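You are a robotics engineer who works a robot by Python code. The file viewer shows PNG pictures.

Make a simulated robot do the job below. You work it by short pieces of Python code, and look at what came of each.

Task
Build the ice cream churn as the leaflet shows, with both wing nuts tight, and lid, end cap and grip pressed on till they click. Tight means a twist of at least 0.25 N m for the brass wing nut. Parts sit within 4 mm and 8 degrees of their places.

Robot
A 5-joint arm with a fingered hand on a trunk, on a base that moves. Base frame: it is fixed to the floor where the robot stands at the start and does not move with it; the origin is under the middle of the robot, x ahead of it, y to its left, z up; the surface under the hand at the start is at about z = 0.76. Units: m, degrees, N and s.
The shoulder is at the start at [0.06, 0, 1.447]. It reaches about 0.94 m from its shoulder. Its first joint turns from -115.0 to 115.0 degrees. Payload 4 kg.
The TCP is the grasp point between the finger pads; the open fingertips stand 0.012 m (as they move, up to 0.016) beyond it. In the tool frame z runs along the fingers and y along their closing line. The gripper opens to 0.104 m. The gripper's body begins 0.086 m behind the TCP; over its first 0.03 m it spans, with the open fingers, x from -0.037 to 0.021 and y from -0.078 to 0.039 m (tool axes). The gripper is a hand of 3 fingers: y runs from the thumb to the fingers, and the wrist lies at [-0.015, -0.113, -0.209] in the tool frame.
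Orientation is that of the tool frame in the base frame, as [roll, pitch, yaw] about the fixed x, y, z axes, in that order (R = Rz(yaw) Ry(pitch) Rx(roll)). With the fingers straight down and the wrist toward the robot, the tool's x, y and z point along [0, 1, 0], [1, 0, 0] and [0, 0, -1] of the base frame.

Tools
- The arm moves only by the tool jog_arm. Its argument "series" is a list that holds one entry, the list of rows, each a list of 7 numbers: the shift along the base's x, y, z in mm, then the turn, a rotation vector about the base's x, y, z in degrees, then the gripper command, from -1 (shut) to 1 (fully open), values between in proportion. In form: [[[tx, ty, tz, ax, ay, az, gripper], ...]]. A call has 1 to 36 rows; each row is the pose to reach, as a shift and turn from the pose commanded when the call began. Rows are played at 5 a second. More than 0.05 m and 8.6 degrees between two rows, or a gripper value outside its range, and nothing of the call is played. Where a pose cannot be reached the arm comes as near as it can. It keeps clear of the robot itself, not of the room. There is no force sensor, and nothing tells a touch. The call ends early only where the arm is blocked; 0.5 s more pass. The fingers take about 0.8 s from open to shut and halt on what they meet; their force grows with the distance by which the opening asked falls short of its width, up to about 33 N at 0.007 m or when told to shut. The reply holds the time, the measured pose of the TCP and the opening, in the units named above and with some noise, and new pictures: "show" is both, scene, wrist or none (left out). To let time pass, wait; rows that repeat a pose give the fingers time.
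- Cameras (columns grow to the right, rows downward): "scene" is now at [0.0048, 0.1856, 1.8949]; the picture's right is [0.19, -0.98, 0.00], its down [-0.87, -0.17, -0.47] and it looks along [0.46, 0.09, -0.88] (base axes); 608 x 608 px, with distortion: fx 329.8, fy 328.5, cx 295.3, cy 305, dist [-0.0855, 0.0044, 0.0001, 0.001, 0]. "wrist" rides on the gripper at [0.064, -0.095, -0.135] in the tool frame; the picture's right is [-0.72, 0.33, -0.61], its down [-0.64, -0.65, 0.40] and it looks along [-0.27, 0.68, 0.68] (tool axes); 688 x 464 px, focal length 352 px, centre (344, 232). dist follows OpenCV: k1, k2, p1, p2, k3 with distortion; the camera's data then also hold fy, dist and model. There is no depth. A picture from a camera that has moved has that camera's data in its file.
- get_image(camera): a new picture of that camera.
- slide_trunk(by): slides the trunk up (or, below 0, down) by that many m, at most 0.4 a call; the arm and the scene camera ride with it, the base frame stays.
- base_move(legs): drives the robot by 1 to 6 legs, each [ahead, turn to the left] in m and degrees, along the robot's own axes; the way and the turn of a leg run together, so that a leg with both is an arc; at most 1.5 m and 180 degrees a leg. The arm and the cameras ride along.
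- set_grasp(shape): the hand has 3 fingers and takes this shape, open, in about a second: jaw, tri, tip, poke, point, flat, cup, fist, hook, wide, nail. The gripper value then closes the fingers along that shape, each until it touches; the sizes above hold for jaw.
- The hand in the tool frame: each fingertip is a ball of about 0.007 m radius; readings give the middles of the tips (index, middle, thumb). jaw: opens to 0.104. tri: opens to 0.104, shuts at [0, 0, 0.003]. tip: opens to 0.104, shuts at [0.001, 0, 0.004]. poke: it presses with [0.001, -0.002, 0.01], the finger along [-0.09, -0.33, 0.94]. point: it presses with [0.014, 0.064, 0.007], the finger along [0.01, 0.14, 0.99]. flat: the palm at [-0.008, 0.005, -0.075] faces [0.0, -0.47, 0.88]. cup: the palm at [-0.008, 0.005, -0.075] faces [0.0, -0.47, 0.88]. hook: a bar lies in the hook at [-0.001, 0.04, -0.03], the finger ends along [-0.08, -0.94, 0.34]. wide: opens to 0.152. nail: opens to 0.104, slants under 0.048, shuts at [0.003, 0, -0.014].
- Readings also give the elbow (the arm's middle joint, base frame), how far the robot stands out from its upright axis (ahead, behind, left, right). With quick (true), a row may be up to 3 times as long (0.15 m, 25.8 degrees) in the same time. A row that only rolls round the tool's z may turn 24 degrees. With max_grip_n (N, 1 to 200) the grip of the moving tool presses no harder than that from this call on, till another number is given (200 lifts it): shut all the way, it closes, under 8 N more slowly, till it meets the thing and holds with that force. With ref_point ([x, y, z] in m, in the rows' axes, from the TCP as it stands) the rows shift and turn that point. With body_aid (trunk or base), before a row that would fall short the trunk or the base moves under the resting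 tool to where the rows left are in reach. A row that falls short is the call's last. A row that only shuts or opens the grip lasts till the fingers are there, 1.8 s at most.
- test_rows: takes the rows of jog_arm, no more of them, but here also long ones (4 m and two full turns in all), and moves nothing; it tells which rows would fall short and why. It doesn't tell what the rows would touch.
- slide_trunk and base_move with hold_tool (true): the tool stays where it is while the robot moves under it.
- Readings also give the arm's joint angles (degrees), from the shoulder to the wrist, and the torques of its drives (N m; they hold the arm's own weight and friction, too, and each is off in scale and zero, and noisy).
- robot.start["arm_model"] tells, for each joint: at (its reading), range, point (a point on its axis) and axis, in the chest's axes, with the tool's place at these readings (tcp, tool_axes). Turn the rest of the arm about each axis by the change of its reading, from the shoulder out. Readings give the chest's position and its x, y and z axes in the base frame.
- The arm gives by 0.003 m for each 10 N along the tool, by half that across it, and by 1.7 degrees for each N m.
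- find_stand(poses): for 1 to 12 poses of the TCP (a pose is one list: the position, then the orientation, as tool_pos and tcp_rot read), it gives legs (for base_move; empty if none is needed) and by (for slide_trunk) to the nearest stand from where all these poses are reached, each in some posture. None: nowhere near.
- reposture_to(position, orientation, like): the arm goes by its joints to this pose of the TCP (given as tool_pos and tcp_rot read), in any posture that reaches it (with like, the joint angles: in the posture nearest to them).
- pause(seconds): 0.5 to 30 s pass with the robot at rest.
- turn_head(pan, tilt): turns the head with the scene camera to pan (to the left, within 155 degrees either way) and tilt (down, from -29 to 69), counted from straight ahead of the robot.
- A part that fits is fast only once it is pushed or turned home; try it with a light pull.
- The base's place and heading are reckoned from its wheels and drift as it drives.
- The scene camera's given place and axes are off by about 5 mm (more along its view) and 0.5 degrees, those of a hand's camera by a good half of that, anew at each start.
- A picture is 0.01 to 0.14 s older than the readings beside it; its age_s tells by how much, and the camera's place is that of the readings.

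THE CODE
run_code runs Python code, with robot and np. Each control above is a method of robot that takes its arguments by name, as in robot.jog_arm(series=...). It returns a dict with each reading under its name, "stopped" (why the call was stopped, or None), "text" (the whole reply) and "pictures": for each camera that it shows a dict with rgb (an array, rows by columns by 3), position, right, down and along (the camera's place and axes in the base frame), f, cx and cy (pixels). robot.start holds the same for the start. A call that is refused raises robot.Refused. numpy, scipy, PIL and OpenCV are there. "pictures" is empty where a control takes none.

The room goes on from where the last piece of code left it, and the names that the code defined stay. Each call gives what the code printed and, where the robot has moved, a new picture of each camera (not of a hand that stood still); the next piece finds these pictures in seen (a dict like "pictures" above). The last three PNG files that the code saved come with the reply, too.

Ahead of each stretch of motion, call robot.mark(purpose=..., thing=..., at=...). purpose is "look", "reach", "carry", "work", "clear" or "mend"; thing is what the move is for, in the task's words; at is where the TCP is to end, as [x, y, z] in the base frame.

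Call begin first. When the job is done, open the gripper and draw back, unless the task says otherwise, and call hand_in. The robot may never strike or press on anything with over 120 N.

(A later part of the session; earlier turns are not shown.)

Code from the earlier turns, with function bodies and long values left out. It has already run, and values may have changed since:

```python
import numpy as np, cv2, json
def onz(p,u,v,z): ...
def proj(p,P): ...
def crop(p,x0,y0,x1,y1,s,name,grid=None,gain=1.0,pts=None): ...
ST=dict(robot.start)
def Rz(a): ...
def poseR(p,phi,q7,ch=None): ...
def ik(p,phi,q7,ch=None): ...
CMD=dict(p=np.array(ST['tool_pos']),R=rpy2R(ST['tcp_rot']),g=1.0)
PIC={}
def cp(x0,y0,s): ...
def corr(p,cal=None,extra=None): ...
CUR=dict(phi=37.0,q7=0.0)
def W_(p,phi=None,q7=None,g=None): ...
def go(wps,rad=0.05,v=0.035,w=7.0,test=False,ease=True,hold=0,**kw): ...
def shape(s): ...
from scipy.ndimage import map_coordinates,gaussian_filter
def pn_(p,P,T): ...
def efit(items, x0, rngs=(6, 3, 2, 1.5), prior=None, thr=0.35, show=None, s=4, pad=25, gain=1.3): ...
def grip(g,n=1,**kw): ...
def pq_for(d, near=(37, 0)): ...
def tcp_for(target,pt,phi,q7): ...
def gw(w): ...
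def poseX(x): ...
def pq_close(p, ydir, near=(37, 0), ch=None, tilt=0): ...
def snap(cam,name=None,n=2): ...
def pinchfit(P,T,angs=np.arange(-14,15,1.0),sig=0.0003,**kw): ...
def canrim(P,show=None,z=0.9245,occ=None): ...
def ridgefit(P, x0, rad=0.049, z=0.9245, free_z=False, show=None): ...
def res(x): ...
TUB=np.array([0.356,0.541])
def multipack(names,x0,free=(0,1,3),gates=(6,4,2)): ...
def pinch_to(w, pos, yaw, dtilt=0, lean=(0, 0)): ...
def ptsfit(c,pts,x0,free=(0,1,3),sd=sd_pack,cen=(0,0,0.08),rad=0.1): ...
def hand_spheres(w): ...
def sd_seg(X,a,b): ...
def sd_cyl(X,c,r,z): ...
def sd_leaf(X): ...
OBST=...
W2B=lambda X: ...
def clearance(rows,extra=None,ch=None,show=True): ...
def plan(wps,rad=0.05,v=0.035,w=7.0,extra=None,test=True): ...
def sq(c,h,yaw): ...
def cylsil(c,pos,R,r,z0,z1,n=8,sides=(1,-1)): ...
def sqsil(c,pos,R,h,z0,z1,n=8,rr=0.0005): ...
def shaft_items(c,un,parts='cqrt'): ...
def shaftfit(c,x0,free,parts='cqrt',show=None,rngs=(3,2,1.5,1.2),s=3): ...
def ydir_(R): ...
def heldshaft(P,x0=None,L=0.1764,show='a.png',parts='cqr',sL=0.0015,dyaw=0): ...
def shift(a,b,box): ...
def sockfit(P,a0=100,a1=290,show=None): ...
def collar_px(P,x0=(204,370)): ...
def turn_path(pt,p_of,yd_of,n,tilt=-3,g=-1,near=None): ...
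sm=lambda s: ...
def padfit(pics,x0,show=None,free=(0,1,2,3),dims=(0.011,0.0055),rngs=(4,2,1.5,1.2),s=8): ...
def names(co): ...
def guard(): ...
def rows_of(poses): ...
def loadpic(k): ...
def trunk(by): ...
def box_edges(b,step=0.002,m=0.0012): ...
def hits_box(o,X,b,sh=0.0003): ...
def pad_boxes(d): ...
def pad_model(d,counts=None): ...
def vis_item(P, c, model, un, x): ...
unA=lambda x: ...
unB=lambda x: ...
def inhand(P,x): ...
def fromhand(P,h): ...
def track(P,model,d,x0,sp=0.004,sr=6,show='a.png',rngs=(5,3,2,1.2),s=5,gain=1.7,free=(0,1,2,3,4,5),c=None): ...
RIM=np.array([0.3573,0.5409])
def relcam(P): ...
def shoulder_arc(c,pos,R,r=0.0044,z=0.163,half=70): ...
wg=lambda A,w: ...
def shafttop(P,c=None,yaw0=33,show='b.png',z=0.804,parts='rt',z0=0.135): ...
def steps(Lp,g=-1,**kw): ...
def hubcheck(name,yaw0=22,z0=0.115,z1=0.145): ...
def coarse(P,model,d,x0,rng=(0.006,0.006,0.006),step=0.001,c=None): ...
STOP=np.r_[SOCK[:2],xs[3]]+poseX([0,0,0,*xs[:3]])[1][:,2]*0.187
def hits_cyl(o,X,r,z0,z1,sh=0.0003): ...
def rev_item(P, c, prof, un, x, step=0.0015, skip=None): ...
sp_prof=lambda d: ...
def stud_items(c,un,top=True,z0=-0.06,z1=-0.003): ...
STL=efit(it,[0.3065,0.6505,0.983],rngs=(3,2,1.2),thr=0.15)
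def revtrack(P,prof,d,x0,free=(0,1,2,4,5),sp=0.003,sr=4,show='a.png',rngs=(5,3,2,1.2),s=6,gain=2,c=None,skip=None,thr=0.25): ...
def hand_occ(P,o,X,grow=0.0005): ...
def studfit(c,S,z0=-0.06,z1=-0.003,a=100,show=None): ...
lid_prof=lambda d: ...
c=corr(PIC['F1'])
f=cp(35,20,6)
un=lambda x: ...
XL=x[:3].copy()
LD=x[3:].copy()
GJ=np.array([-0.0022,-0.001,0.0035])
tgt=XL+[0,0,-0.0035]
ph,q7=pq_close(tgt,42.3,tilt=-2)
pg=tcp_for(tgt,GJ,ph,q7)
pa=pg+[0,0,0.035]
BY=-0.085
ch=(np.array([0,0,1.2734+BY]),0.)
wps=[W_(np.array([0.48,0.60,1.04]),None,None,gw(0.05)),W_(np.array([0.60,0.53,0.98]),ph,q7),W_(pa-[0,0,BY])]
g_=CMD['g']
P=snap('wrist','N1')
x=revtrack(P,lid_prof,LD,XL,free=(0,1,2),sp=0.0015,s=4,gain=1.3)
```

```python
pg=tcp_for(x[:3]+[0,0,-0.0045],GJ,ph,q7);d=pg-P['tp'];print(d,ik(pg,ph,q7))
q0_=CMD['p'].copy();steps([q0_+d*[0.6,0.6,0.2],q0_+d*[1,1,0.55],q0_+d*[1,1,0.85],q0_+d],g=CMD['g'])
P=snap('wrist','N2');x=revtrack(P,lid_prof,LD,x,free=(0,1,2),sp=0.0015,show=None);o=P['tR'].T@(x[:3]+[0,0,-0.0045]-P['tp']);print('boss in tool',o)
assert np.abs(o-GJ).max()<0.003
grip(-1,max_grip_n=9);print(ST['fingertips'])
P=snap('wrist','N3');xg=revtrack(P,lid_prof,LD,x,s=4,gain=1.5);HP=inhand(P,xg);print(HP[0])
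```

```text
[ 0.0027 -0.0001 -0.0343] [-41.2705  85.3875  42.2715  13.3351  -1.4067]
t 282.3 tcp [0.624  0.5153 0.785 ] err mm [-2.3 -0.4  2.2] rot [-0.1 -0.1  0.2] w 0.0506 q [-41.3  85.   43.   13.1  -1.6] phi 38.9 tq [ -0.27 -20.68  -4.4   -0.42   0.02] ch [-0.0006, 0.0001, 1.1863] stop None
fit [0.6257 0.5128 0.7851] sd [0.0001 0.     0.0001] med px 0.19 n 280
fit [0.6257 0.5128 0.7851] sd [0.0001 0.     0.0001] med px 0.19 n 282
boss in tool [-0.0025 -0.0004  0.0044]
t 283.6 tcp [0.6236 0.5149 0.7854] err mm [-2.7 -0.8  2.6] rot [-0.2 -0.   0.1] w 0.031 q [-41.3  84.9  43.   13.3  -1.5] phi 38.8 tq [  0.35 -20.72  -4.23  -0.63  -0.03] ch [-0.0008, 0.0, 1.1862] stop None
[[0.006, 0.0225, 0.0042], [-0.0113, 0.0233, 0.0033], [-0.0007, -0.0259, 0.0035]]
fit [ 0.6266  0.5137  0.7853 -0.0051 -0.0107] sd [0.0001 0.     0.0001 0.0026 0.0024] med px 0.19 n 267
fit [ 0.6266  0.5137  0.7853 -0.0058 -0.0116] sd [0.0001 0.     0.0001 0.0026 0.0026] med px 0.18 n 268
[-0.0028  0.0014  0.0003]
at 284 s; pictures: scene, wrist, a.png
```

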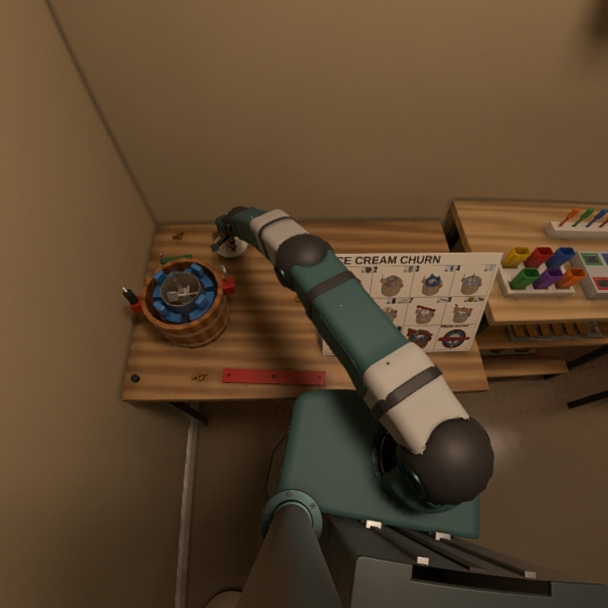

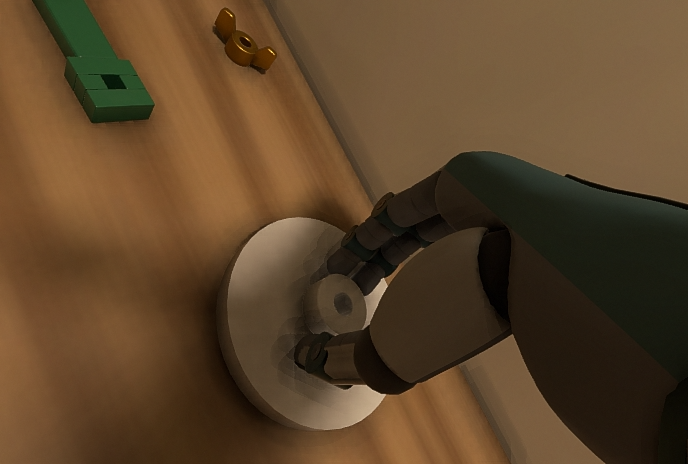

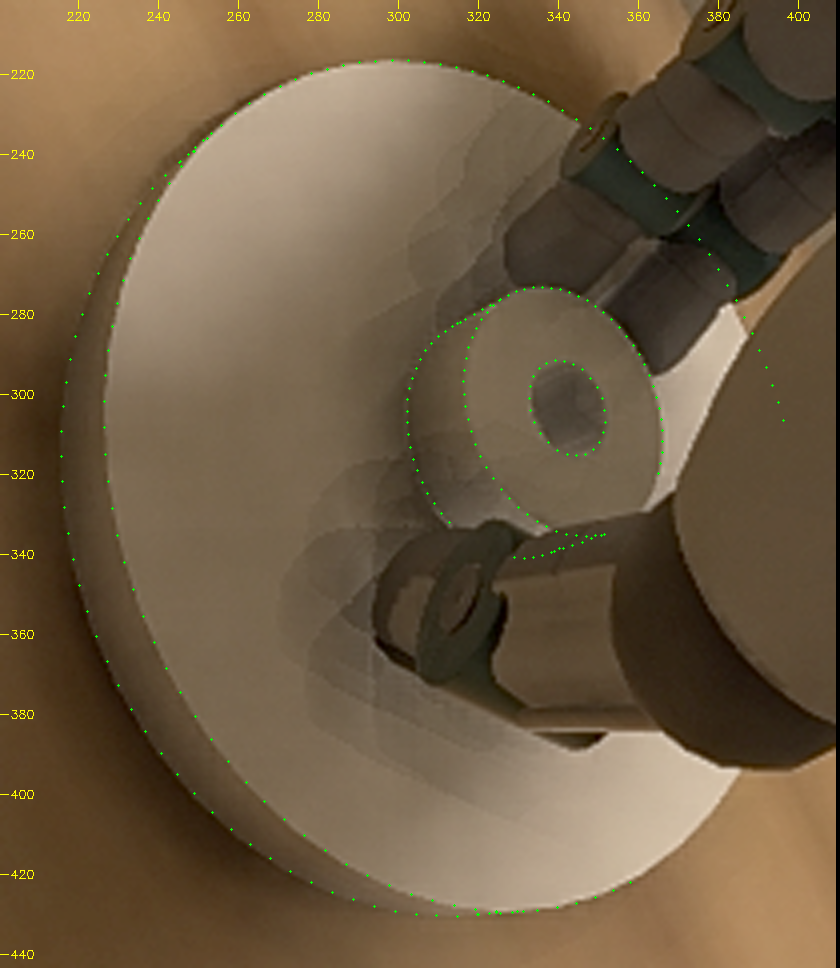

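```python
robot.mark(purpose='carry',thing='lid',at=[0.3576,0.5413,0.94])
q0_=CMD['p'].copy();steps([q0_+[0,0,z] for z in(0.0015,0.003,0.004)])
P=snap('wrist','N4');print(ST['fingertips']);xg=revtrack(P,lid_prof,LD,xg,s=4,gain=1.5);HP=inhand(P,xg);print(HP[0])
```

```text
t 284.7 tcp [0.6248 0.5152 0.7873] err mm [-1.4 -0.4  0.5] rot [-0.1 -0.1  0.2] w 0.027 q [-41.3  84.3  43.9  12.8  -1.6] phi 39.0 tq [  0.28 -23.37  -6.06  -0.72   0.03] ch [-0.0003, 0.0004, 1.1861] stop None
[[0.0071, 0.0208, 0.0034], [-0.0109, 0.0232, 0.004], [-0.0003, -0.0167, 0.0027]]
fit [ 0.6251  0.5137  0.7861  0.0174 -0.2116] sd [0.0001 0.0001 0.0001 0.0038 0.0032] med px 0.46 n 229
fit [ 0.6251  0.5138  0.7861  0.0144 -0.2133] sd [0.0001 0.0001 0.0001 0.004  0.0032] med px 0.43 n 223
[-0.0011 -0.0007  0.0015]
at 285 s; pictures: scene, wrist, a.png
```

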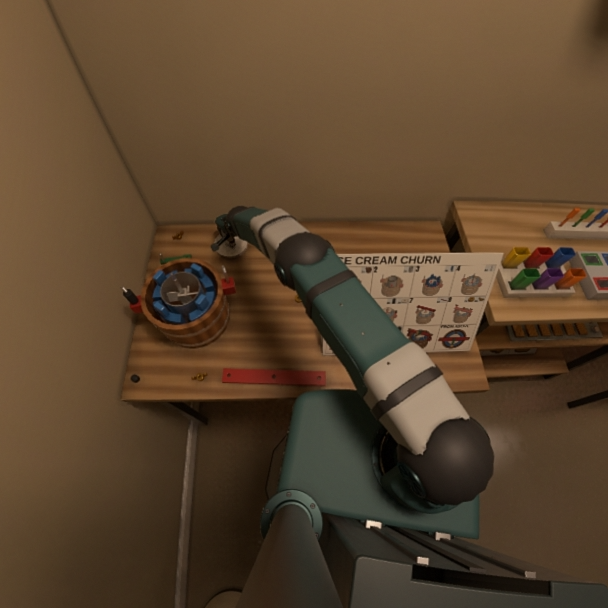

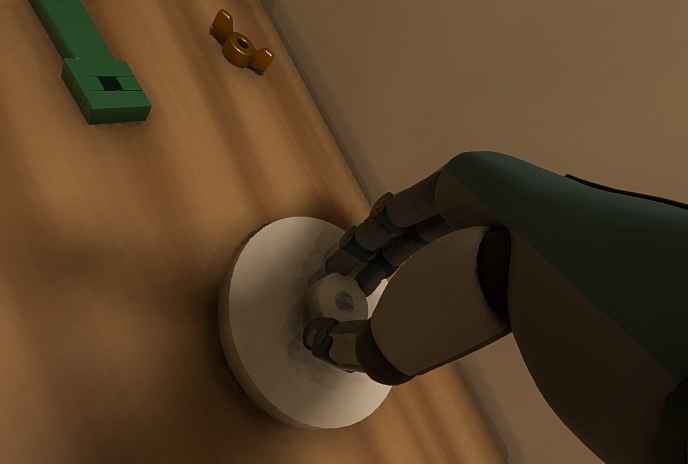

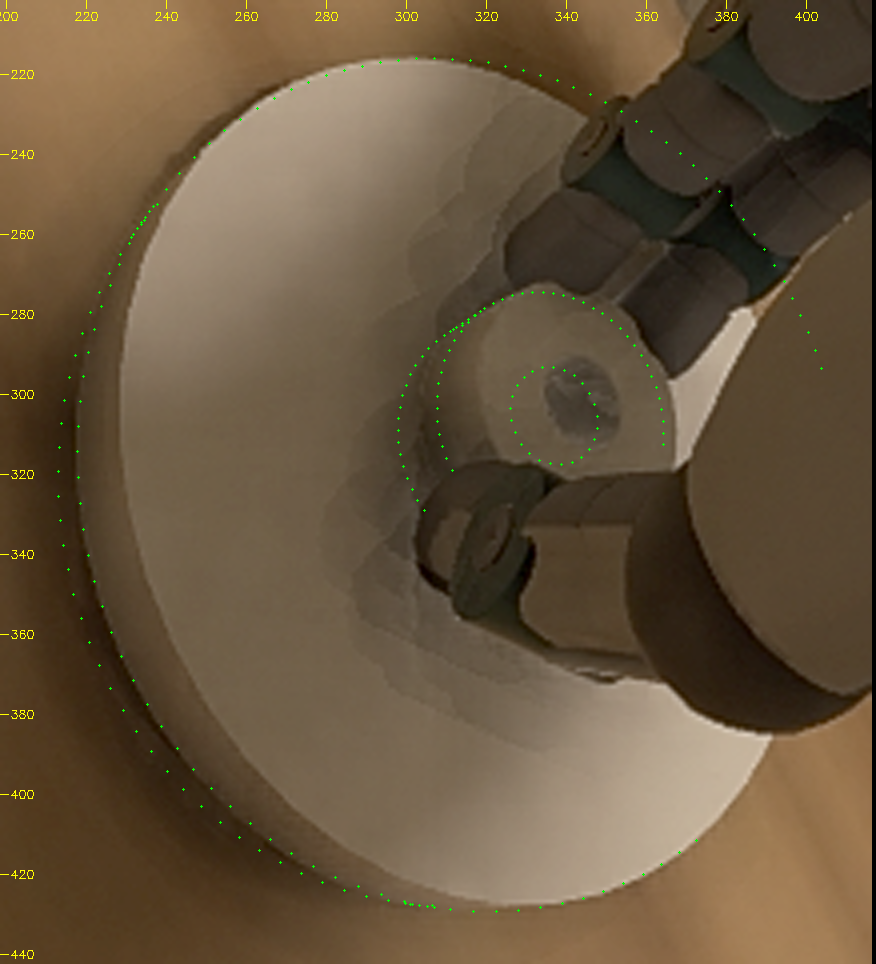

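```python
def coarse_pts(P,c,X,T,rng=(0.005,0.005,0.005),step=0.001):
    im=gaussian_filter(np.sqrt(P['rgb'].astype(float)),(0.8,0.8,0));gy,gx=np.gradient(im,axis=(0,1));uv,n=pn_(c,X,T)
    J=[(proj(c,X+e*0.001)-uv)/0.001 for e in np.eye(3)];best=(-1,None);h,w=im.shape[:2]
    for a in np.arange(-rng[0],rng[0]+1e-9,step):
        for b in np.arange(-rng[1],rng[1]+1e-9,step):
            for e in np.arange(-rng[2],rng[2]+1e-9,step):
                u=np.round(uv+a*J[0]+b*J[1]+e*J[2]).astype(int);u[:,0]=u[:,0].clip(0,w-1);u[:,1]=u[:,1].clip(0,h-1)
                g=np.linalg.norm(gx[u[:,1],u[:,0]]*n[:,:1]+gy[u[:,1],u[:,0]]*n[:,1:],axis=1);s=np.sqrt(g).sum()*(1-0.01*np.linalg.norm([a,b,e])/0.006)
                if s>best[0]: best=(s,(a,b,e))
    return np.array(best[1])
def revfind(P,prof,d,x0,rng=(0.004,0.004,0.003),skip=None,**kw):
    c=kw.get('c') or corr(P);x0=np.r_[x0,0,0,0][:6].astype(float);it=rev_item(P,c,prof,lambda x:(*poseX(x),d),x0,skip=skip);x0[:3]+=coarse_pts(P,c,*it[1](x0),rng)
    return revtrack(P,prof,d,x0,skip=skip,**{'rngs':(2.5,2,1.2),**kw})
def lid_skip(q,X,c): uv=proj(c,X);return (uv[:,0]>342)&(np.hypot(q[:,0],q[:,1])>0.03)&(uv[:,1]<395)
xg=revfind(P,lid_prof,LD,np.r_[0.6266,0.5137,0.7865],s=4,gain=1.5,skip=lid_skip);HP=inhand(P,xg);print(HP[0])
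```

```text
fit [ 0.6284  0.5144  0.7878 -0.0083 -0.0124] sd [0.0001 0.     0.0001 0.0026 0.003 ] med px 0.21 n 226
fit [ 0.6284  0.5144  0.7878 -0.0084 -0.0127] sd [0.0001 0.     0.0001 0.0026 0.003 ] med px 0.21 n 225
[-0.003   0.0022 -0.0001]
at 285 s; pictures: a.png
```

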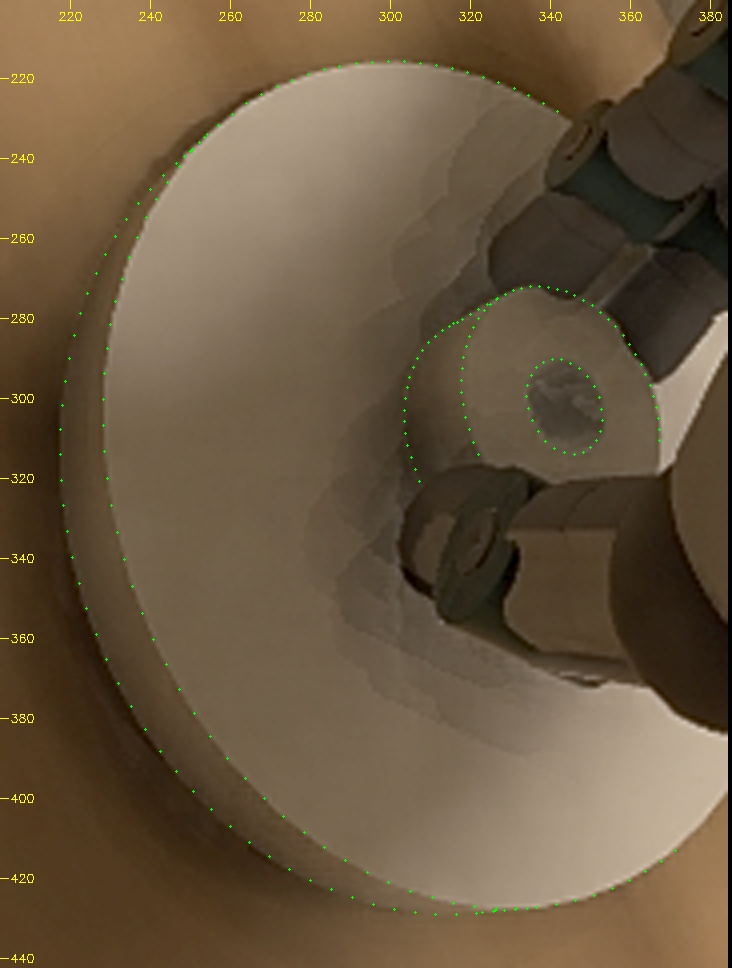

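```python
bore=HP[0]+HP[1]@[0,0,-0.0155]
p1=tcp_for(STOP+[0,0,0.018],bore,ph,q7);print(p1)
wps=[CMD['p']+[-0.002,0,0.14],np.array([0.56,0.52,1.05]),np.r_[p1[:2]+[0.04,-0.004],p1[2]+0.022],p1]
ex=np.array([[*(HP[0]+HP[1]@[0.046*np.cos(a),0.046*np.sin(a),-0.018]),0.009] for a in np.arange(0,6.28,0.4)]+[[*(HP[0]+HP[1]@[0,0,-0.015]),0.009]])
rows=plan(wps,rad=0.06,v=0.04,extra=ex)
go(wps,rad=0.06,v=0.04)
P=snap('wrist','N5');c=corr(P);print(ST['fingertips'])
xp=revfind(P,lid_prof,LD,fromhand(P,HP),rng=(0.002,0.002,0.002),s=4,gain=1.5,skip=lid_skip);print('slip',inhand(P,xp)[0]-HP[0]);rf=ridgefit(P,TUB,show='b.png')
```

```text
[0.3546 0.5417 1.0246]
{'back wall': (59, 0, 28), 'table': (14, 0, 33), 'tub': (35, 0, 23), 'shaft': (5, 13, 43), 'tabs': (48, 0, 23)}
14 rows; every row is in reach
t 288.0 tcp [0.3528 0.5408 1.0248] err mm [-1.8 -0.8  0.2] rot [ 0.1  0.1 -0.2] w 0.0256 q [-60.2  32.6 101.8   6.6  -1.1] phi 39.0 tq [ -0.19 -16.39  -5.29  -0.78   0.03] ch [-0.0003, 0.0006, 1.1862] stop None
[[0.0062, 0.0207, 0.0026], [-0.0109, 0.0232, 0.004], [-0.0003, -0.0167, 0.0027]]
fit [ 0.3573  0.5405  1.0248  0.0272 -0.0039] sd [0.0001 0.     0.0001 0.0023 0.0035] med px 0.20 n 224
fit [ 0.3573  0.5405  1.0248  0.0274 -0.0042] sd [0.0001 0.     0.0001 0.0023 0.0035] med px 0.20 n 225
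slip [-0.001  -0.0004  0.0002]
can rim [0.3572 0.5407 0.9245] n 58 med 0.05
at 288 s; pictures: scene, wrist, a.png, b.png
```

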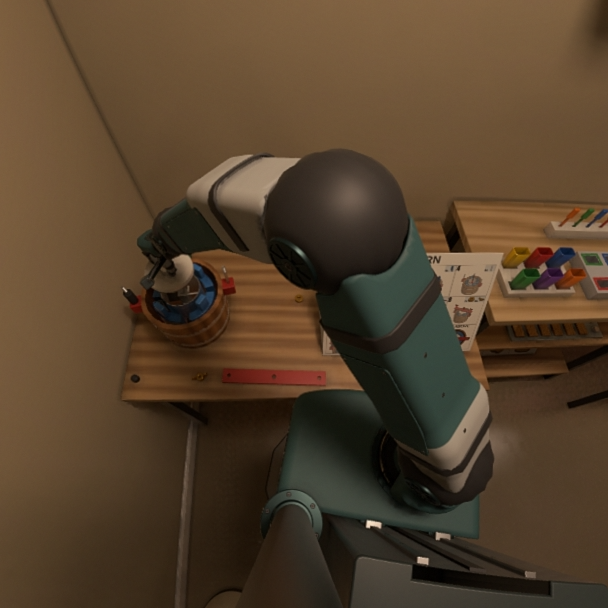

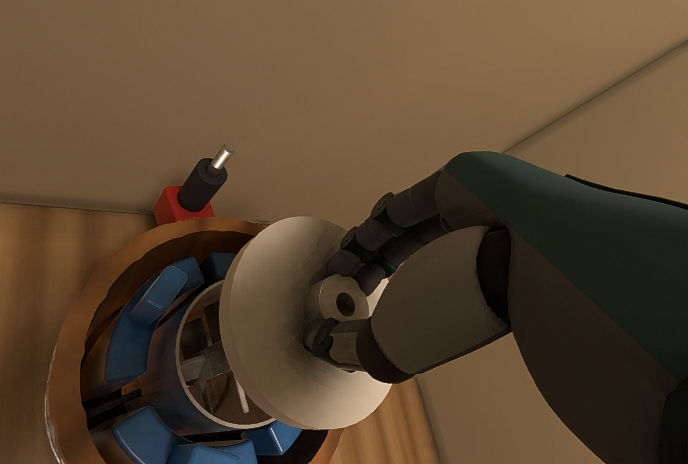

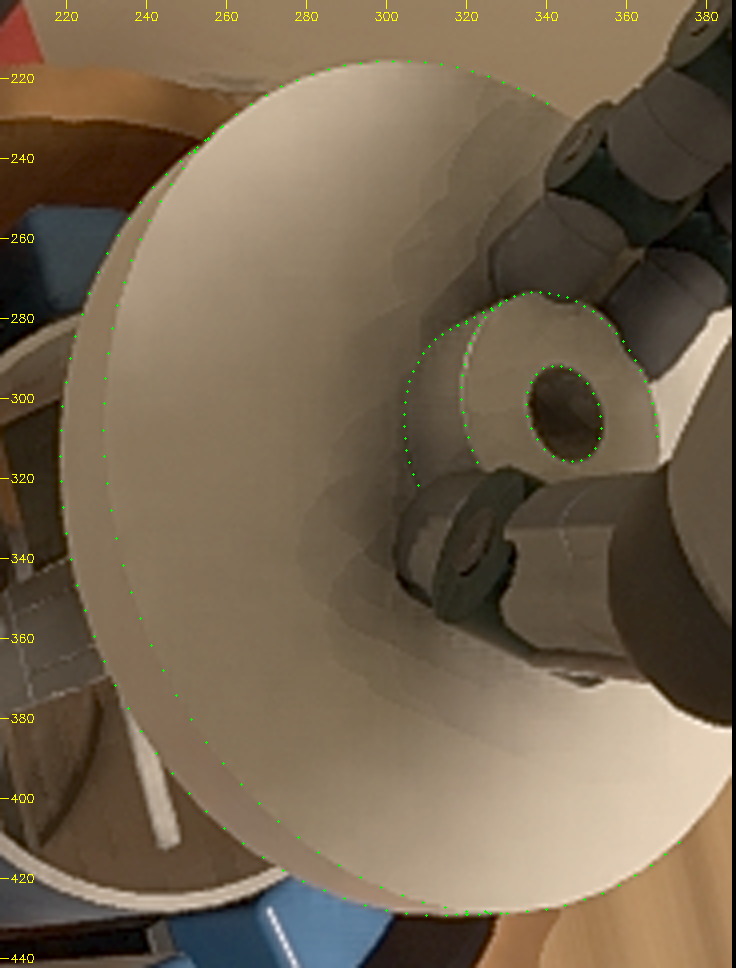

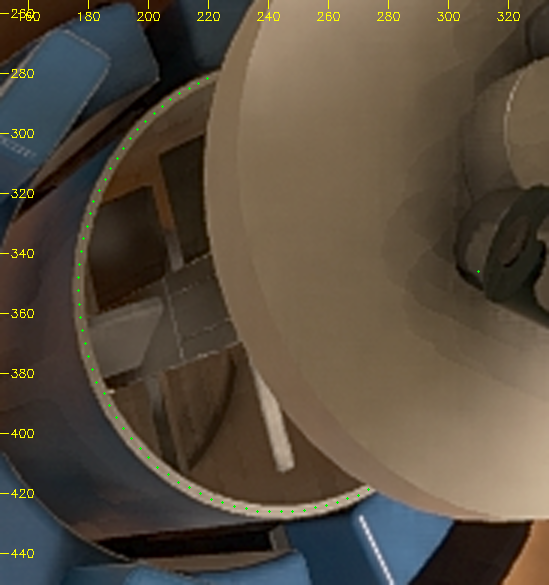

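```python
def place_to(HP,target,pt=(0,0,0),near=None):
    # pitch, roll and TCP that stand the held round part upright with its point pt at target
    a=pq_for(-HP[1][:,2],near or (CUR['phi'],CUR['q7']));return tcp_for(target,HP[0]+HP[1]@np.array(pt),*a),a[0],a[1]
HP=inhand(P,xp);off=np.r_[rf[:2]-RIM,0];e=P['tp']-CMD['p'];print(e)
tg=np.r_[STOP[:2]+off[:2],0.972];p2,ph,q7=place_to(HP,tg,(0,0,-0.0155));p2=p2-e;print(p2-CMD['p'],ph,q7)
go([W_(np.r_[p2[:2],CMD['p'][2]-0.010],ph,q7),W_(p2)],v=0.009,rad=0.004,w=1.0)
P=snap('wrist','N6');c=corr(P);print(ST['fingertips'])
xp=revfind(P,lid_prof,LD,fromhand(P,HP),rng=(0.002,0.002,0.003),s=4,gain=1.5,skip=lid_skip);print('slip',inhand(P,xp)[0]-HP[0])
crop(P,315,270,375,330,12,'b.png',grid=10,gain=1.6,pts=proj(c,[np.r_[xp[:2],0.9913]+Rz(20)@[a*0.0019,b*0.0019,0] for a in(1,-1) for b in(1,-1)]));
```

```text
[-0.0017 -0.0009  0.0002]
[ 0.0011  0.0013 -0.0372] 37.52177860612935 -2.098092477766172
t 289.5 tcp [0.3552 0.544  0.988 ] err mm [-0.4  1.   0.6] rot [ 0.2  0.2 -0.2] w 0.0256 q [-60.2  37.4 100.3   4.7  -1.7] phi 37.6 tq [  0.11 -17.86  -4.87  -0.83   0.01] ch [-0.0002, 0.0005, 1.1862] stop None
[[0.0062, 0.0207, 0.0026], [-0.0109, 0.0232, 0.004], [-0.0003, -0.0167, 0.0027]]
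fit [0.3594 0.5436 0.988  0.005  0.0037] sd [0.0001 0.     0.0001 0.0022 0.0034] med px 0.19 n 225
fit [0.3594 0.5436 0.988  0.005  0.0037] sd [0.0001 0.     0.0001 0.0022 0.0034] med px 0.19 n 225
slip [-0.  0.  0.]
at 290 s; pictures: scene, wrist, a.png, b.png
```

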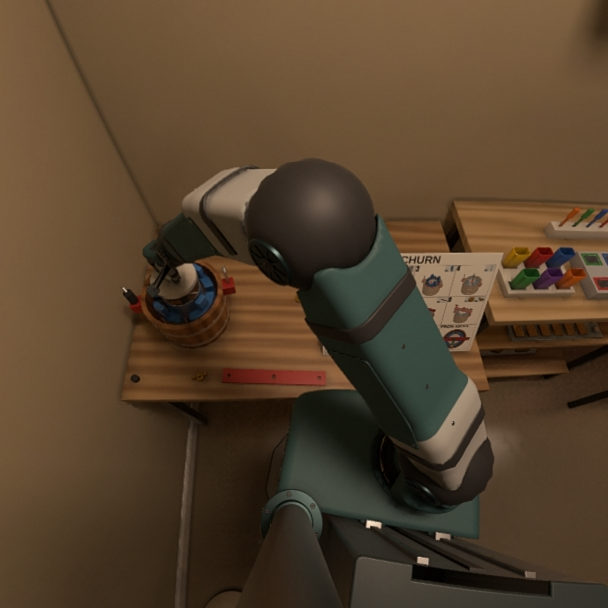

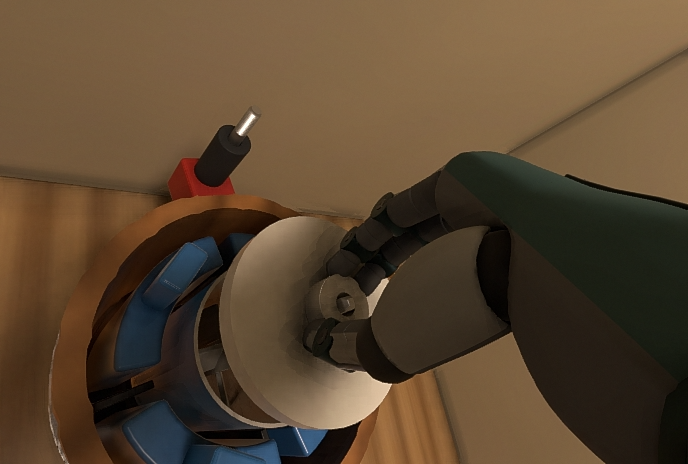

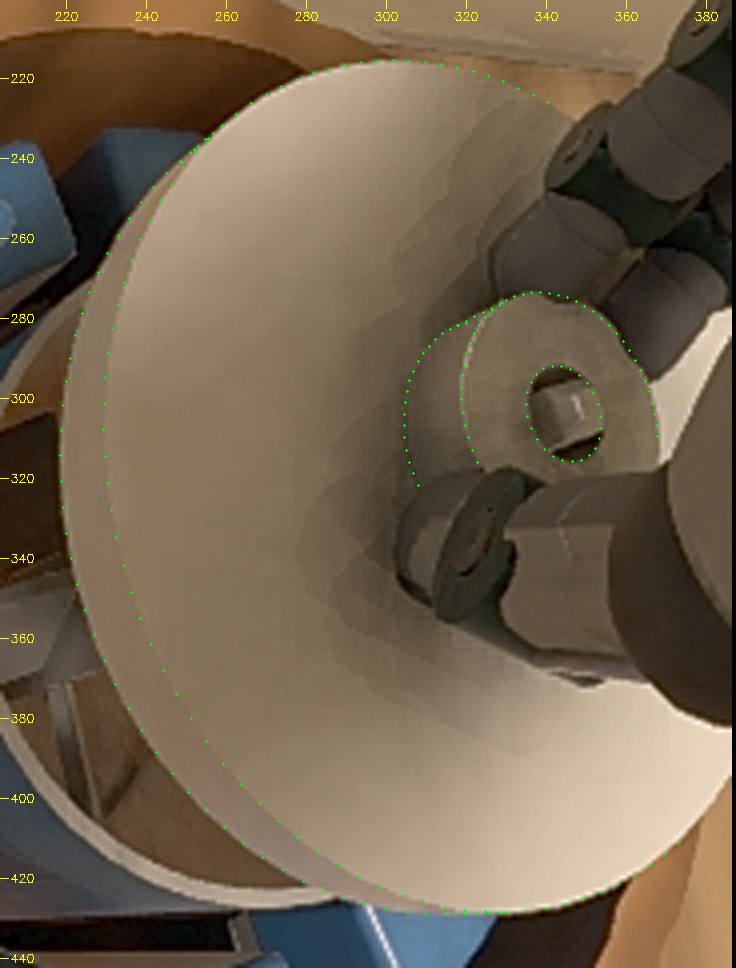

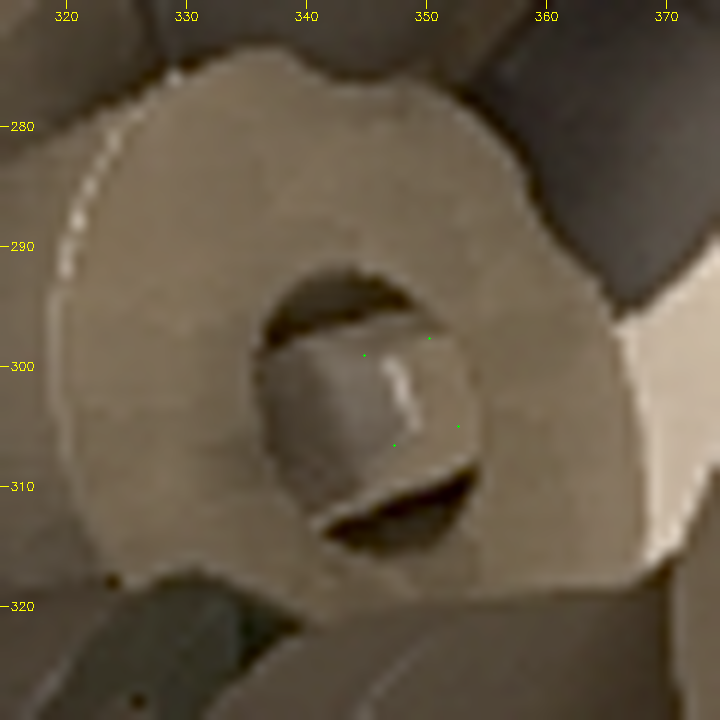

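```python
rf=ridgefit(P,TUB);HP=inhand(P,xp);d=np.r_[rf[:2]-xp[:2],0];print(d)
q0_=CMD['p'].copy();dz=xp[2]-(0.9245+0.003+0.0241)
steps([q0_+d*min(1,max(0,(z-0.008)/0.015))+[0,0,-z] for z in(0.003,0.007,0.012,0.020,0.029,dz)])
P=snap('wrist','N7');c=corr(P);print(ST['fingertips'])
xp=revfind(P,lid_prof,LD,fromhand(P,HP),rng=(0.002,0.002,0.003),s=4,gain=1.5,skip=lid_skip);print('slip',inhand(P,xp)[0]-HP[0])
sL=studfit(c,STL,z0=-0.028);
crop(P,170,200,400,464,4,'b.png',grid=20,gain=1.6,pts=proj(c,np.vstack([cylsil(c,np.r_[RIM,0],np.eye(3),0.05,0.88,0.924,12)[0]])));
```

```text
can rim [0.3571 0.5409 0.9245] n 48 med 0.18
[-0.0023 -0.0026  0.    ]
t 291.3 tcp [0.3526 0.5394 0.9516] err mm [-0.8 -0.9  0.7] rot [-0.1 -0.1  0.2] w 0.0264 q [-60.2  41.1 101.1   0.3  -2.3] phi 37.5 tq [  0.48 -18.29  -4.6   -0.8    0.04] ch [-0.0005, 0.0001, 1.1862] stop None
[[0.0061, 0.0205, 0.0037], [-0.0109, 0.0232, 0.004], [0.0011, -0.016, 0.0025]]
fit [ 0.3569  0.5396  0.9518 -0.0288 -0.0197] sd [0.0001 0.     0.0001 0.0021 0.0033] med px 0.17 n 224
fit [ 0.3569  0.5396  0.9518 -0.029  -0.0199] sd [0.0001 0.     0.0001 0.0021 0.0033] med px 0.16 n 222
slip [ 0.      0.0003 -0.0007]
fit [0.3069 0.6518] sd [0.0001 0.0004] med px 0.15 n 52
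at 291 s; pictures: scene, wrist, a.png, b.png
```

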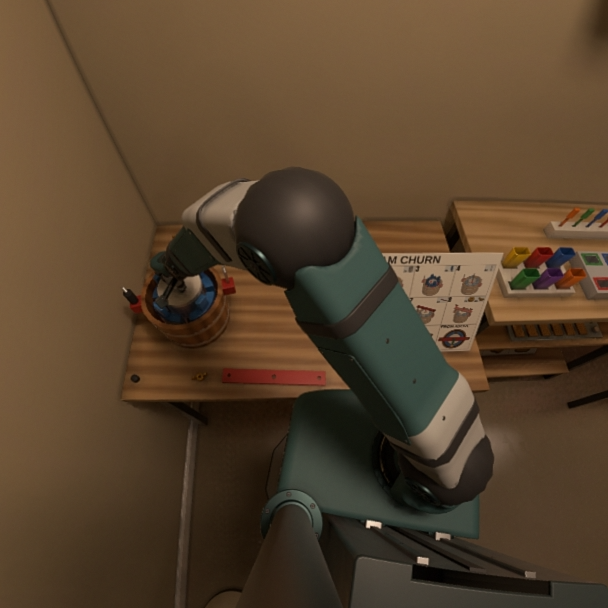

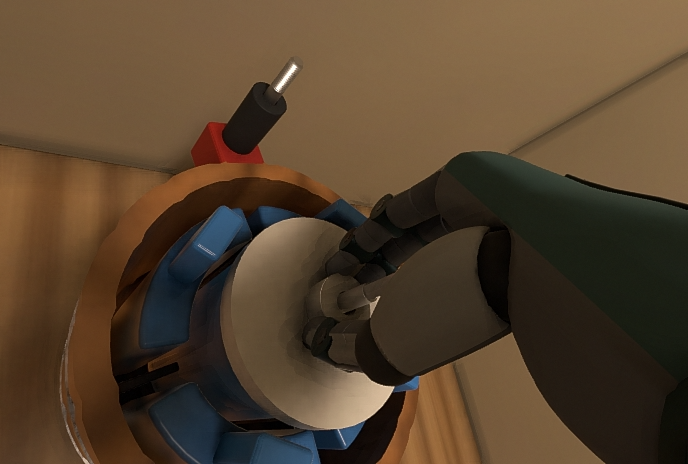

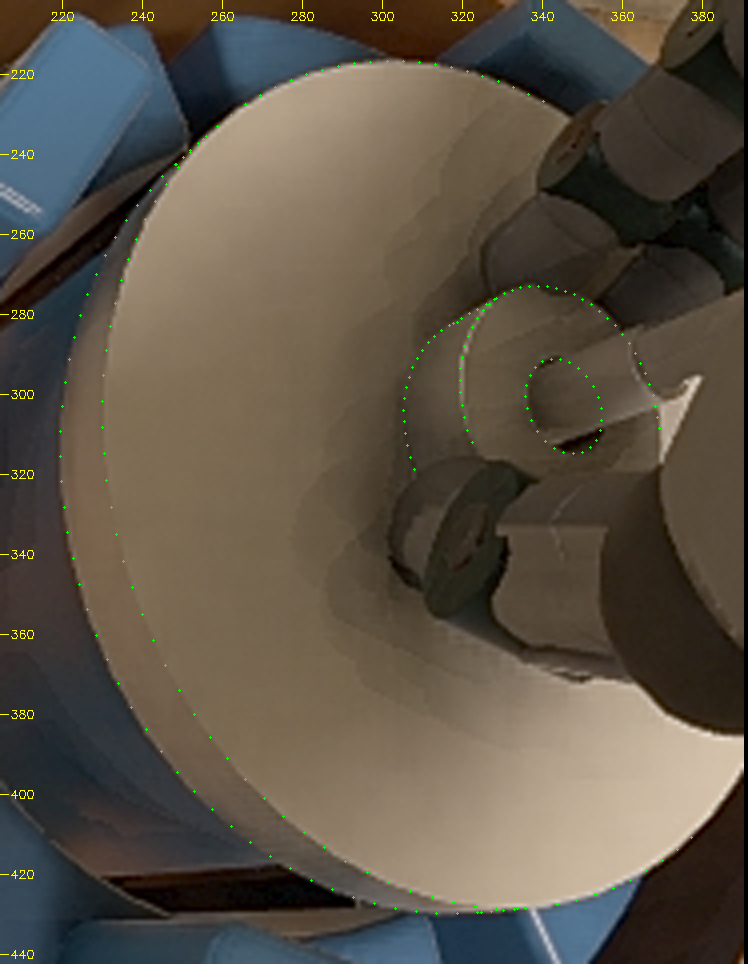

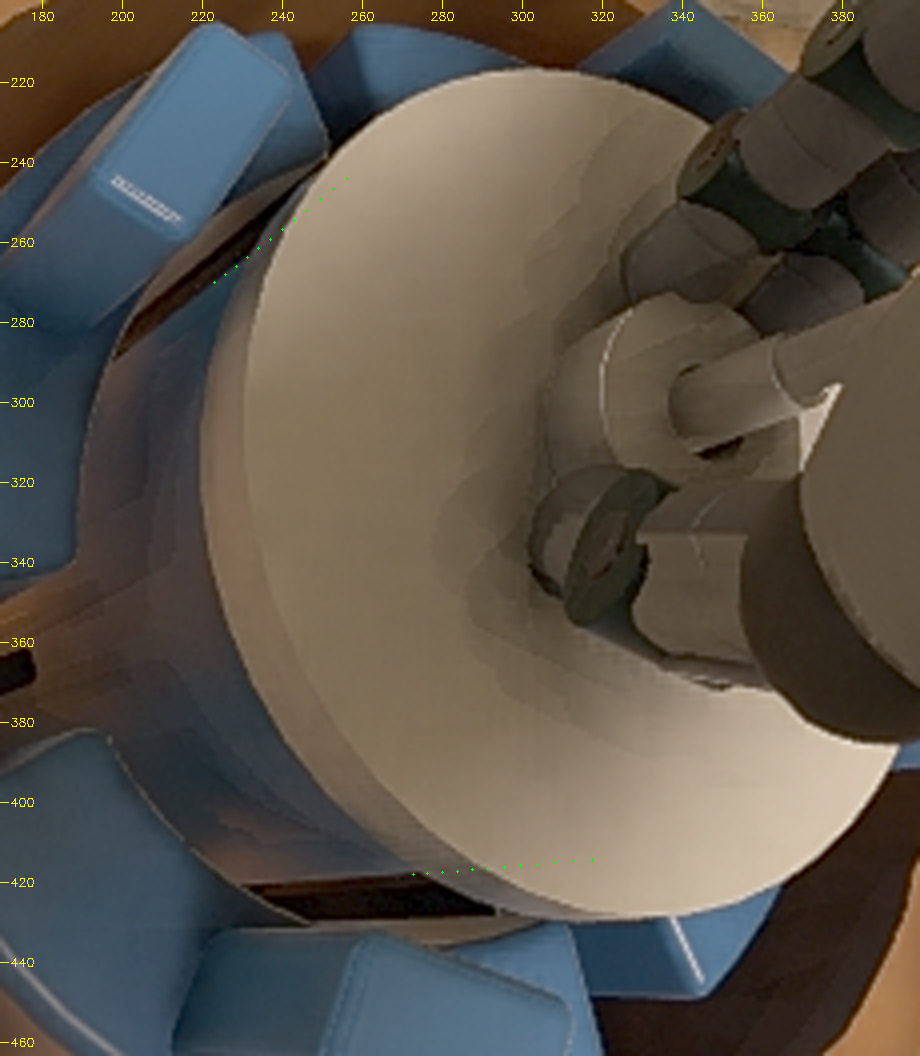

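```python
HP=inhand(P,xp);q0_=CMD['p'].copy();d=np.array([0.0001,0.0016,0])
steps([q0_+d+[0,0,-z] for z in(0.0005,0.002,0.004,0.006)])
P=snap('wrist','N8');c=corr(P);print(ST['fingertips'])
xp=revfind(P,lid_prof,LD,fromhand(P,HP),rng=(0.002,0.002,0.003),s=4,gain=1.5,skip=lid_skip);print('slip',inhand(P,xp)[0]-HP[0])
sL=studfit(c,STL,z0=-0.028);
xc=efit([(c,lambda x:cylsil(c,np.r_[x,0],np.eye(3),0.05,0.865,0.895,12))],RIM,rngs=(3,2,1.2),thr=0.15,show='b.png',s=4)
```

```text
t 292.4 tcp [0.3525 0.5413 0.9456] err mm [-0.9 -0.6  0.7] rot [-0.1 -0.1  0.2] w 0.0265 q [-60.3  42.1 100.5   0.   -2.3] phi 37.4 tq [  0.5  -18.42  -4.86  -0.94   0.  ] ch [-0.0003, 0.0005, 1.1862] stop None
[[0.0061, 0.0205, 0.0037], [-0.0109, 0.0232, 0.004], [0.0006, -0.017, 0.0018]]
fit [ 0.3578  0.5416  0.9458 -0.0265 -0.0073] sd [0.0001 0.     0.0001 0.0021 0.0033] med px 0.16 n 219
fit [ 0.3578  0.5416  0.9458 -0.0267 -0.0081] sd [0.0001 0.     0.0001 0.0021 0.0033] med px 0.15 n 219
slip [-0.0003  0.0001  0.0002]
fit [0.3065 0.651 ] sd [0.0001 0.0003] med px 0.11 n 52
fit [0.357  0.5404] sd [0.0002 0.0001] med px 0.09 n 24
at 292 s; pictures: scene, wrist, a.png, b.png
```

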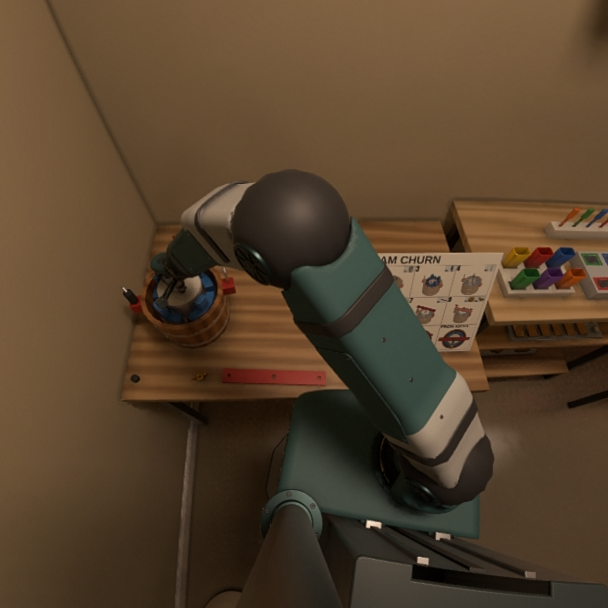

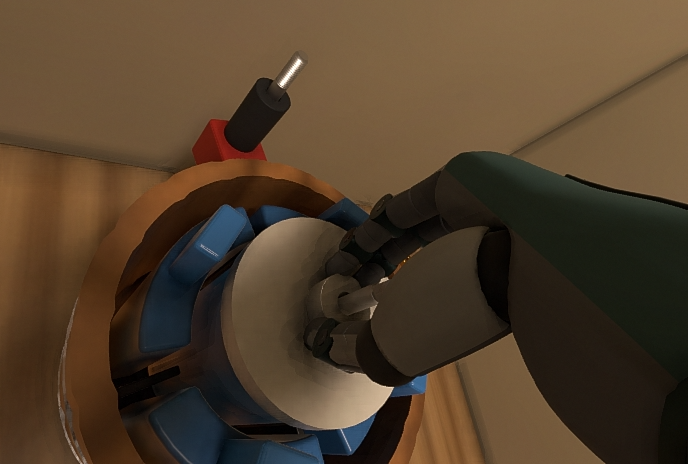

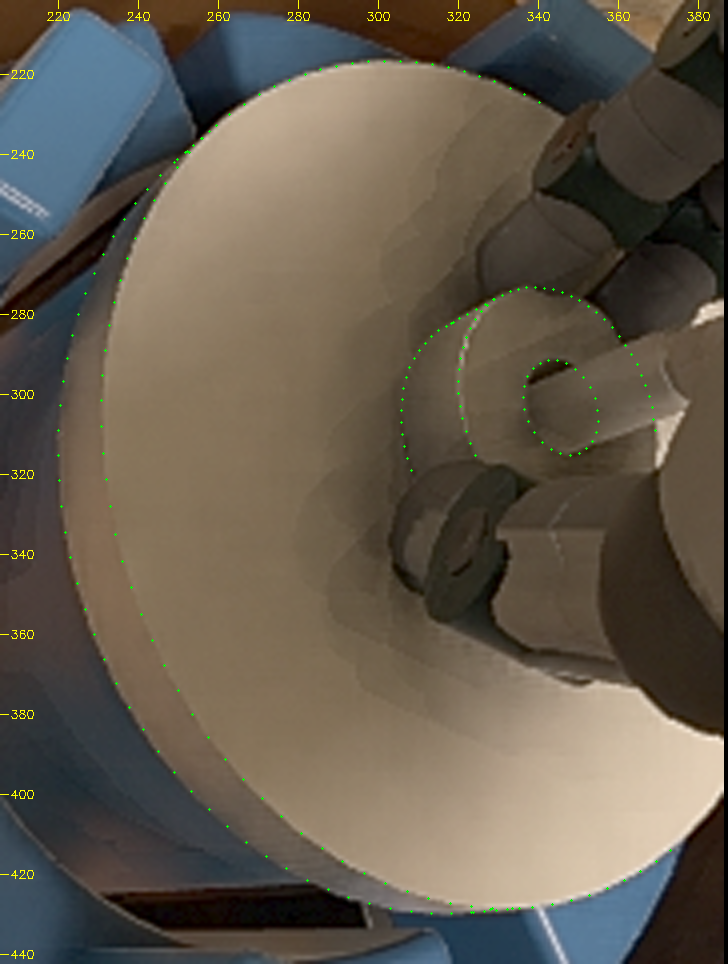

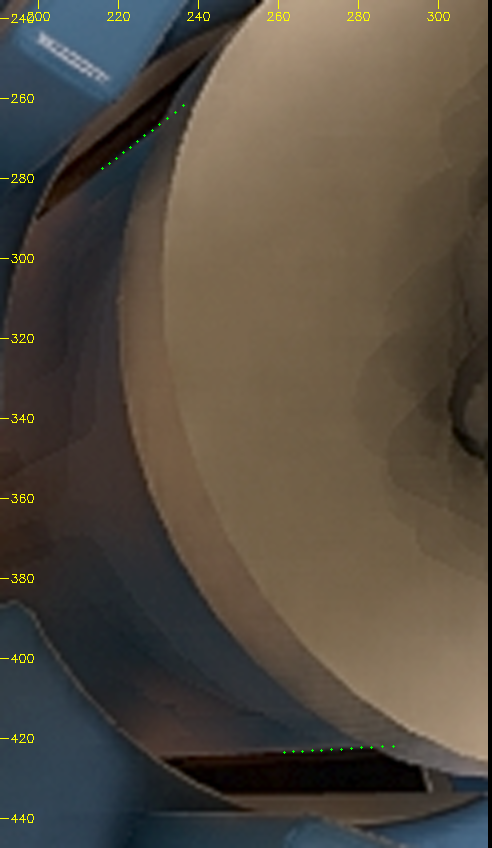

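```python
robot.mark(purpose='work',thing='lid',at=[0.3525,0.541,0.935])
def lidlook(name,show='a.png'):
    global HP
    P=snap('wrist',name);xp=revfind(P,lid_prof,LD,fromhand(P,HP),rng=(0.002,0.002,0.004),s=4,gain=1.5,skip=lid_skip,show=show);h=inhand(P,xp);print('lid',np.round(xp[:3],4),'tilt',np.round(np.degrees(xp[4:]),1),'slip',np.round((h[0]-HP[0])*1e3,1),ST['fingertips']);HP=h;return P,xp
HP=inhand(P,xp);q0_=CMD['p'].copy();d=np.array([-0.0005,-0.0004,0])
steps([q0_+d+[0,0,-z] for z in(0.002,0.004,0.006)])
P,xp=lidlook('N9')
```

```text
t 293.5 tcp [0.3519 0.541  0.9417] err mm [-1.1 -0.5  2.7] rot [ 0.  -0.1  0.2] w 0.0275 q [-60.3  42.5 100.7  -0.8  -2.2] phi 37.6 tq [  0.14 -16.51  -3.15  -0.33  -0.06] ch [-0.0004, 0.0003, 1.1862] stop None
fit [ 0.3571  0.5405  0.9426 -0.0009 -0.0038] sd [0.0001 0.     0.0001 0.0021 0.0034] med px 0.17 n 220
fit [ 0.3571  0.5405  0.9426 -0.001  -0.0034] sd [0.0001 0.     0.0001 0.0022 0.0033] med px 0.17 n 220
lid [0.3571 0.5405 0.9426] tilt [-0.1 -0.2] slip [-0.2 -0.2 -0.5] [[0.0059, 0.0203, 0.0035], [-0.0109, 0.0232, 0.004], [0.0006, -0.017, 0.0018]]
at 293 s; pictures: scene, wrist, a.png
```

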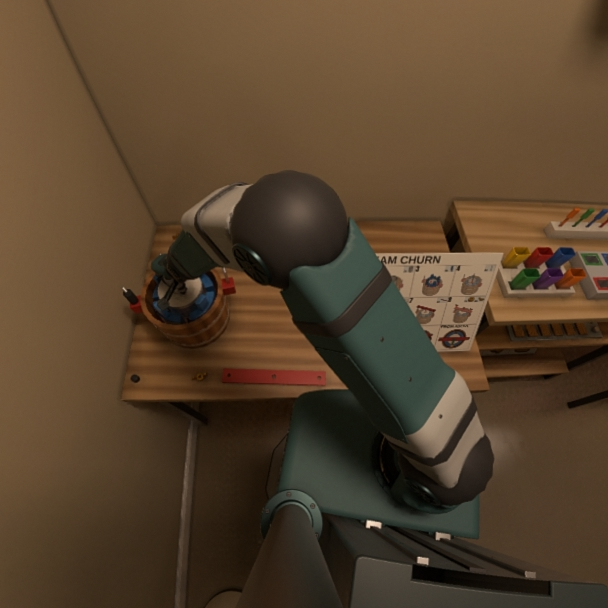

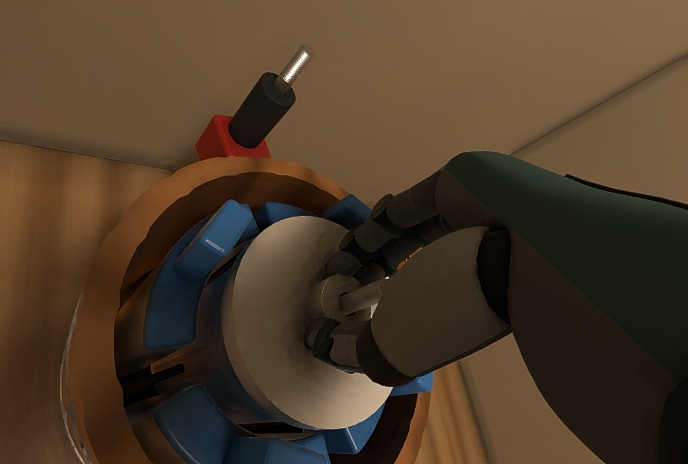

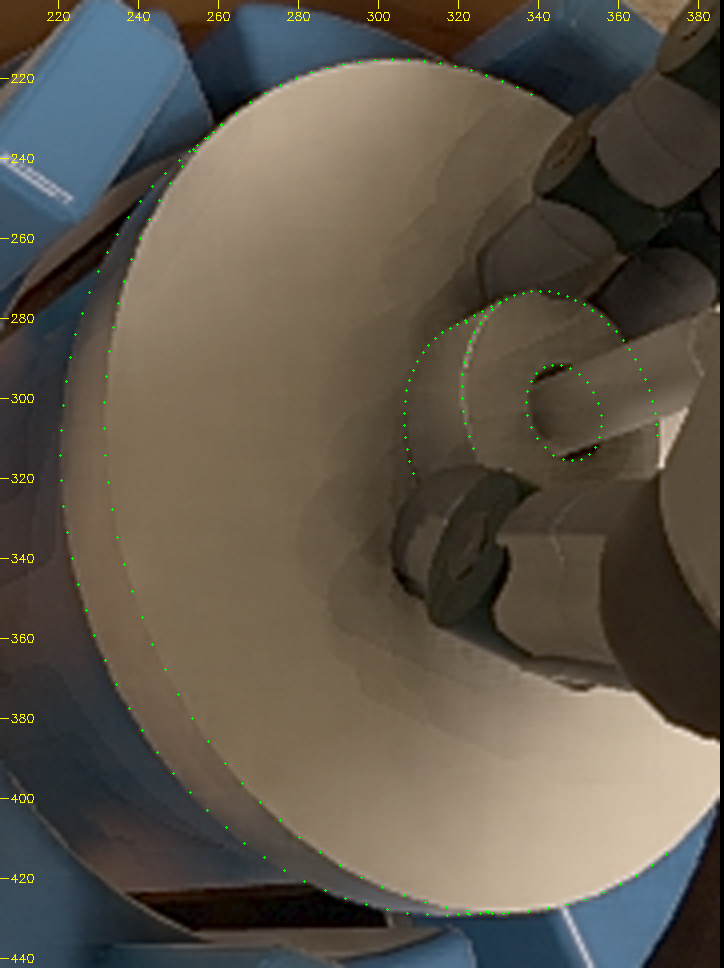

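```python
q0_=CMD['p'].copy()
steps([q0_+[0,0,-z] for z in(0.002,0.004,0.005)])
P,xp=lidlook('N10')
```

```text
t 294.4 tcp [0.3513 0.5412 0.9407] err mm [-1.6 -0.4  6.7] rot [ 0.1 -0.1  0.2] w 0.0256 q [-60.3  42.8 100.4  -0.8  -2.2] phi 37.6 tq [ -0.12 -10.28  -1.09   0.17  -0.06] ch [-0.0027, -0.0011, 1.1868] stop None
fit [ 0.3566  0.5411  0.942   0.0081 -0.0158] sd [0.0001 0.     0.0001 0.0022 0.0037] med px 0.19 n 219
fit [ 0.3566  0.5411  0.942   0.0087 -0.0152] sd [0.0001 0.     0.0001 0.0022 0.0036] med px 0.18 n 219
lid [0.3566 0.5411 0.942 ] tilt [ 0.5 -0.9] slip [-0.2 -0.1 -0.3] [[0.0059, 0.0203, 0.0035], [-0.0109, 0.0232, 0.004], [-0.0002, -0.017, 0.0031]]
at 294 s; pictures: scene, wrist, a.png
```

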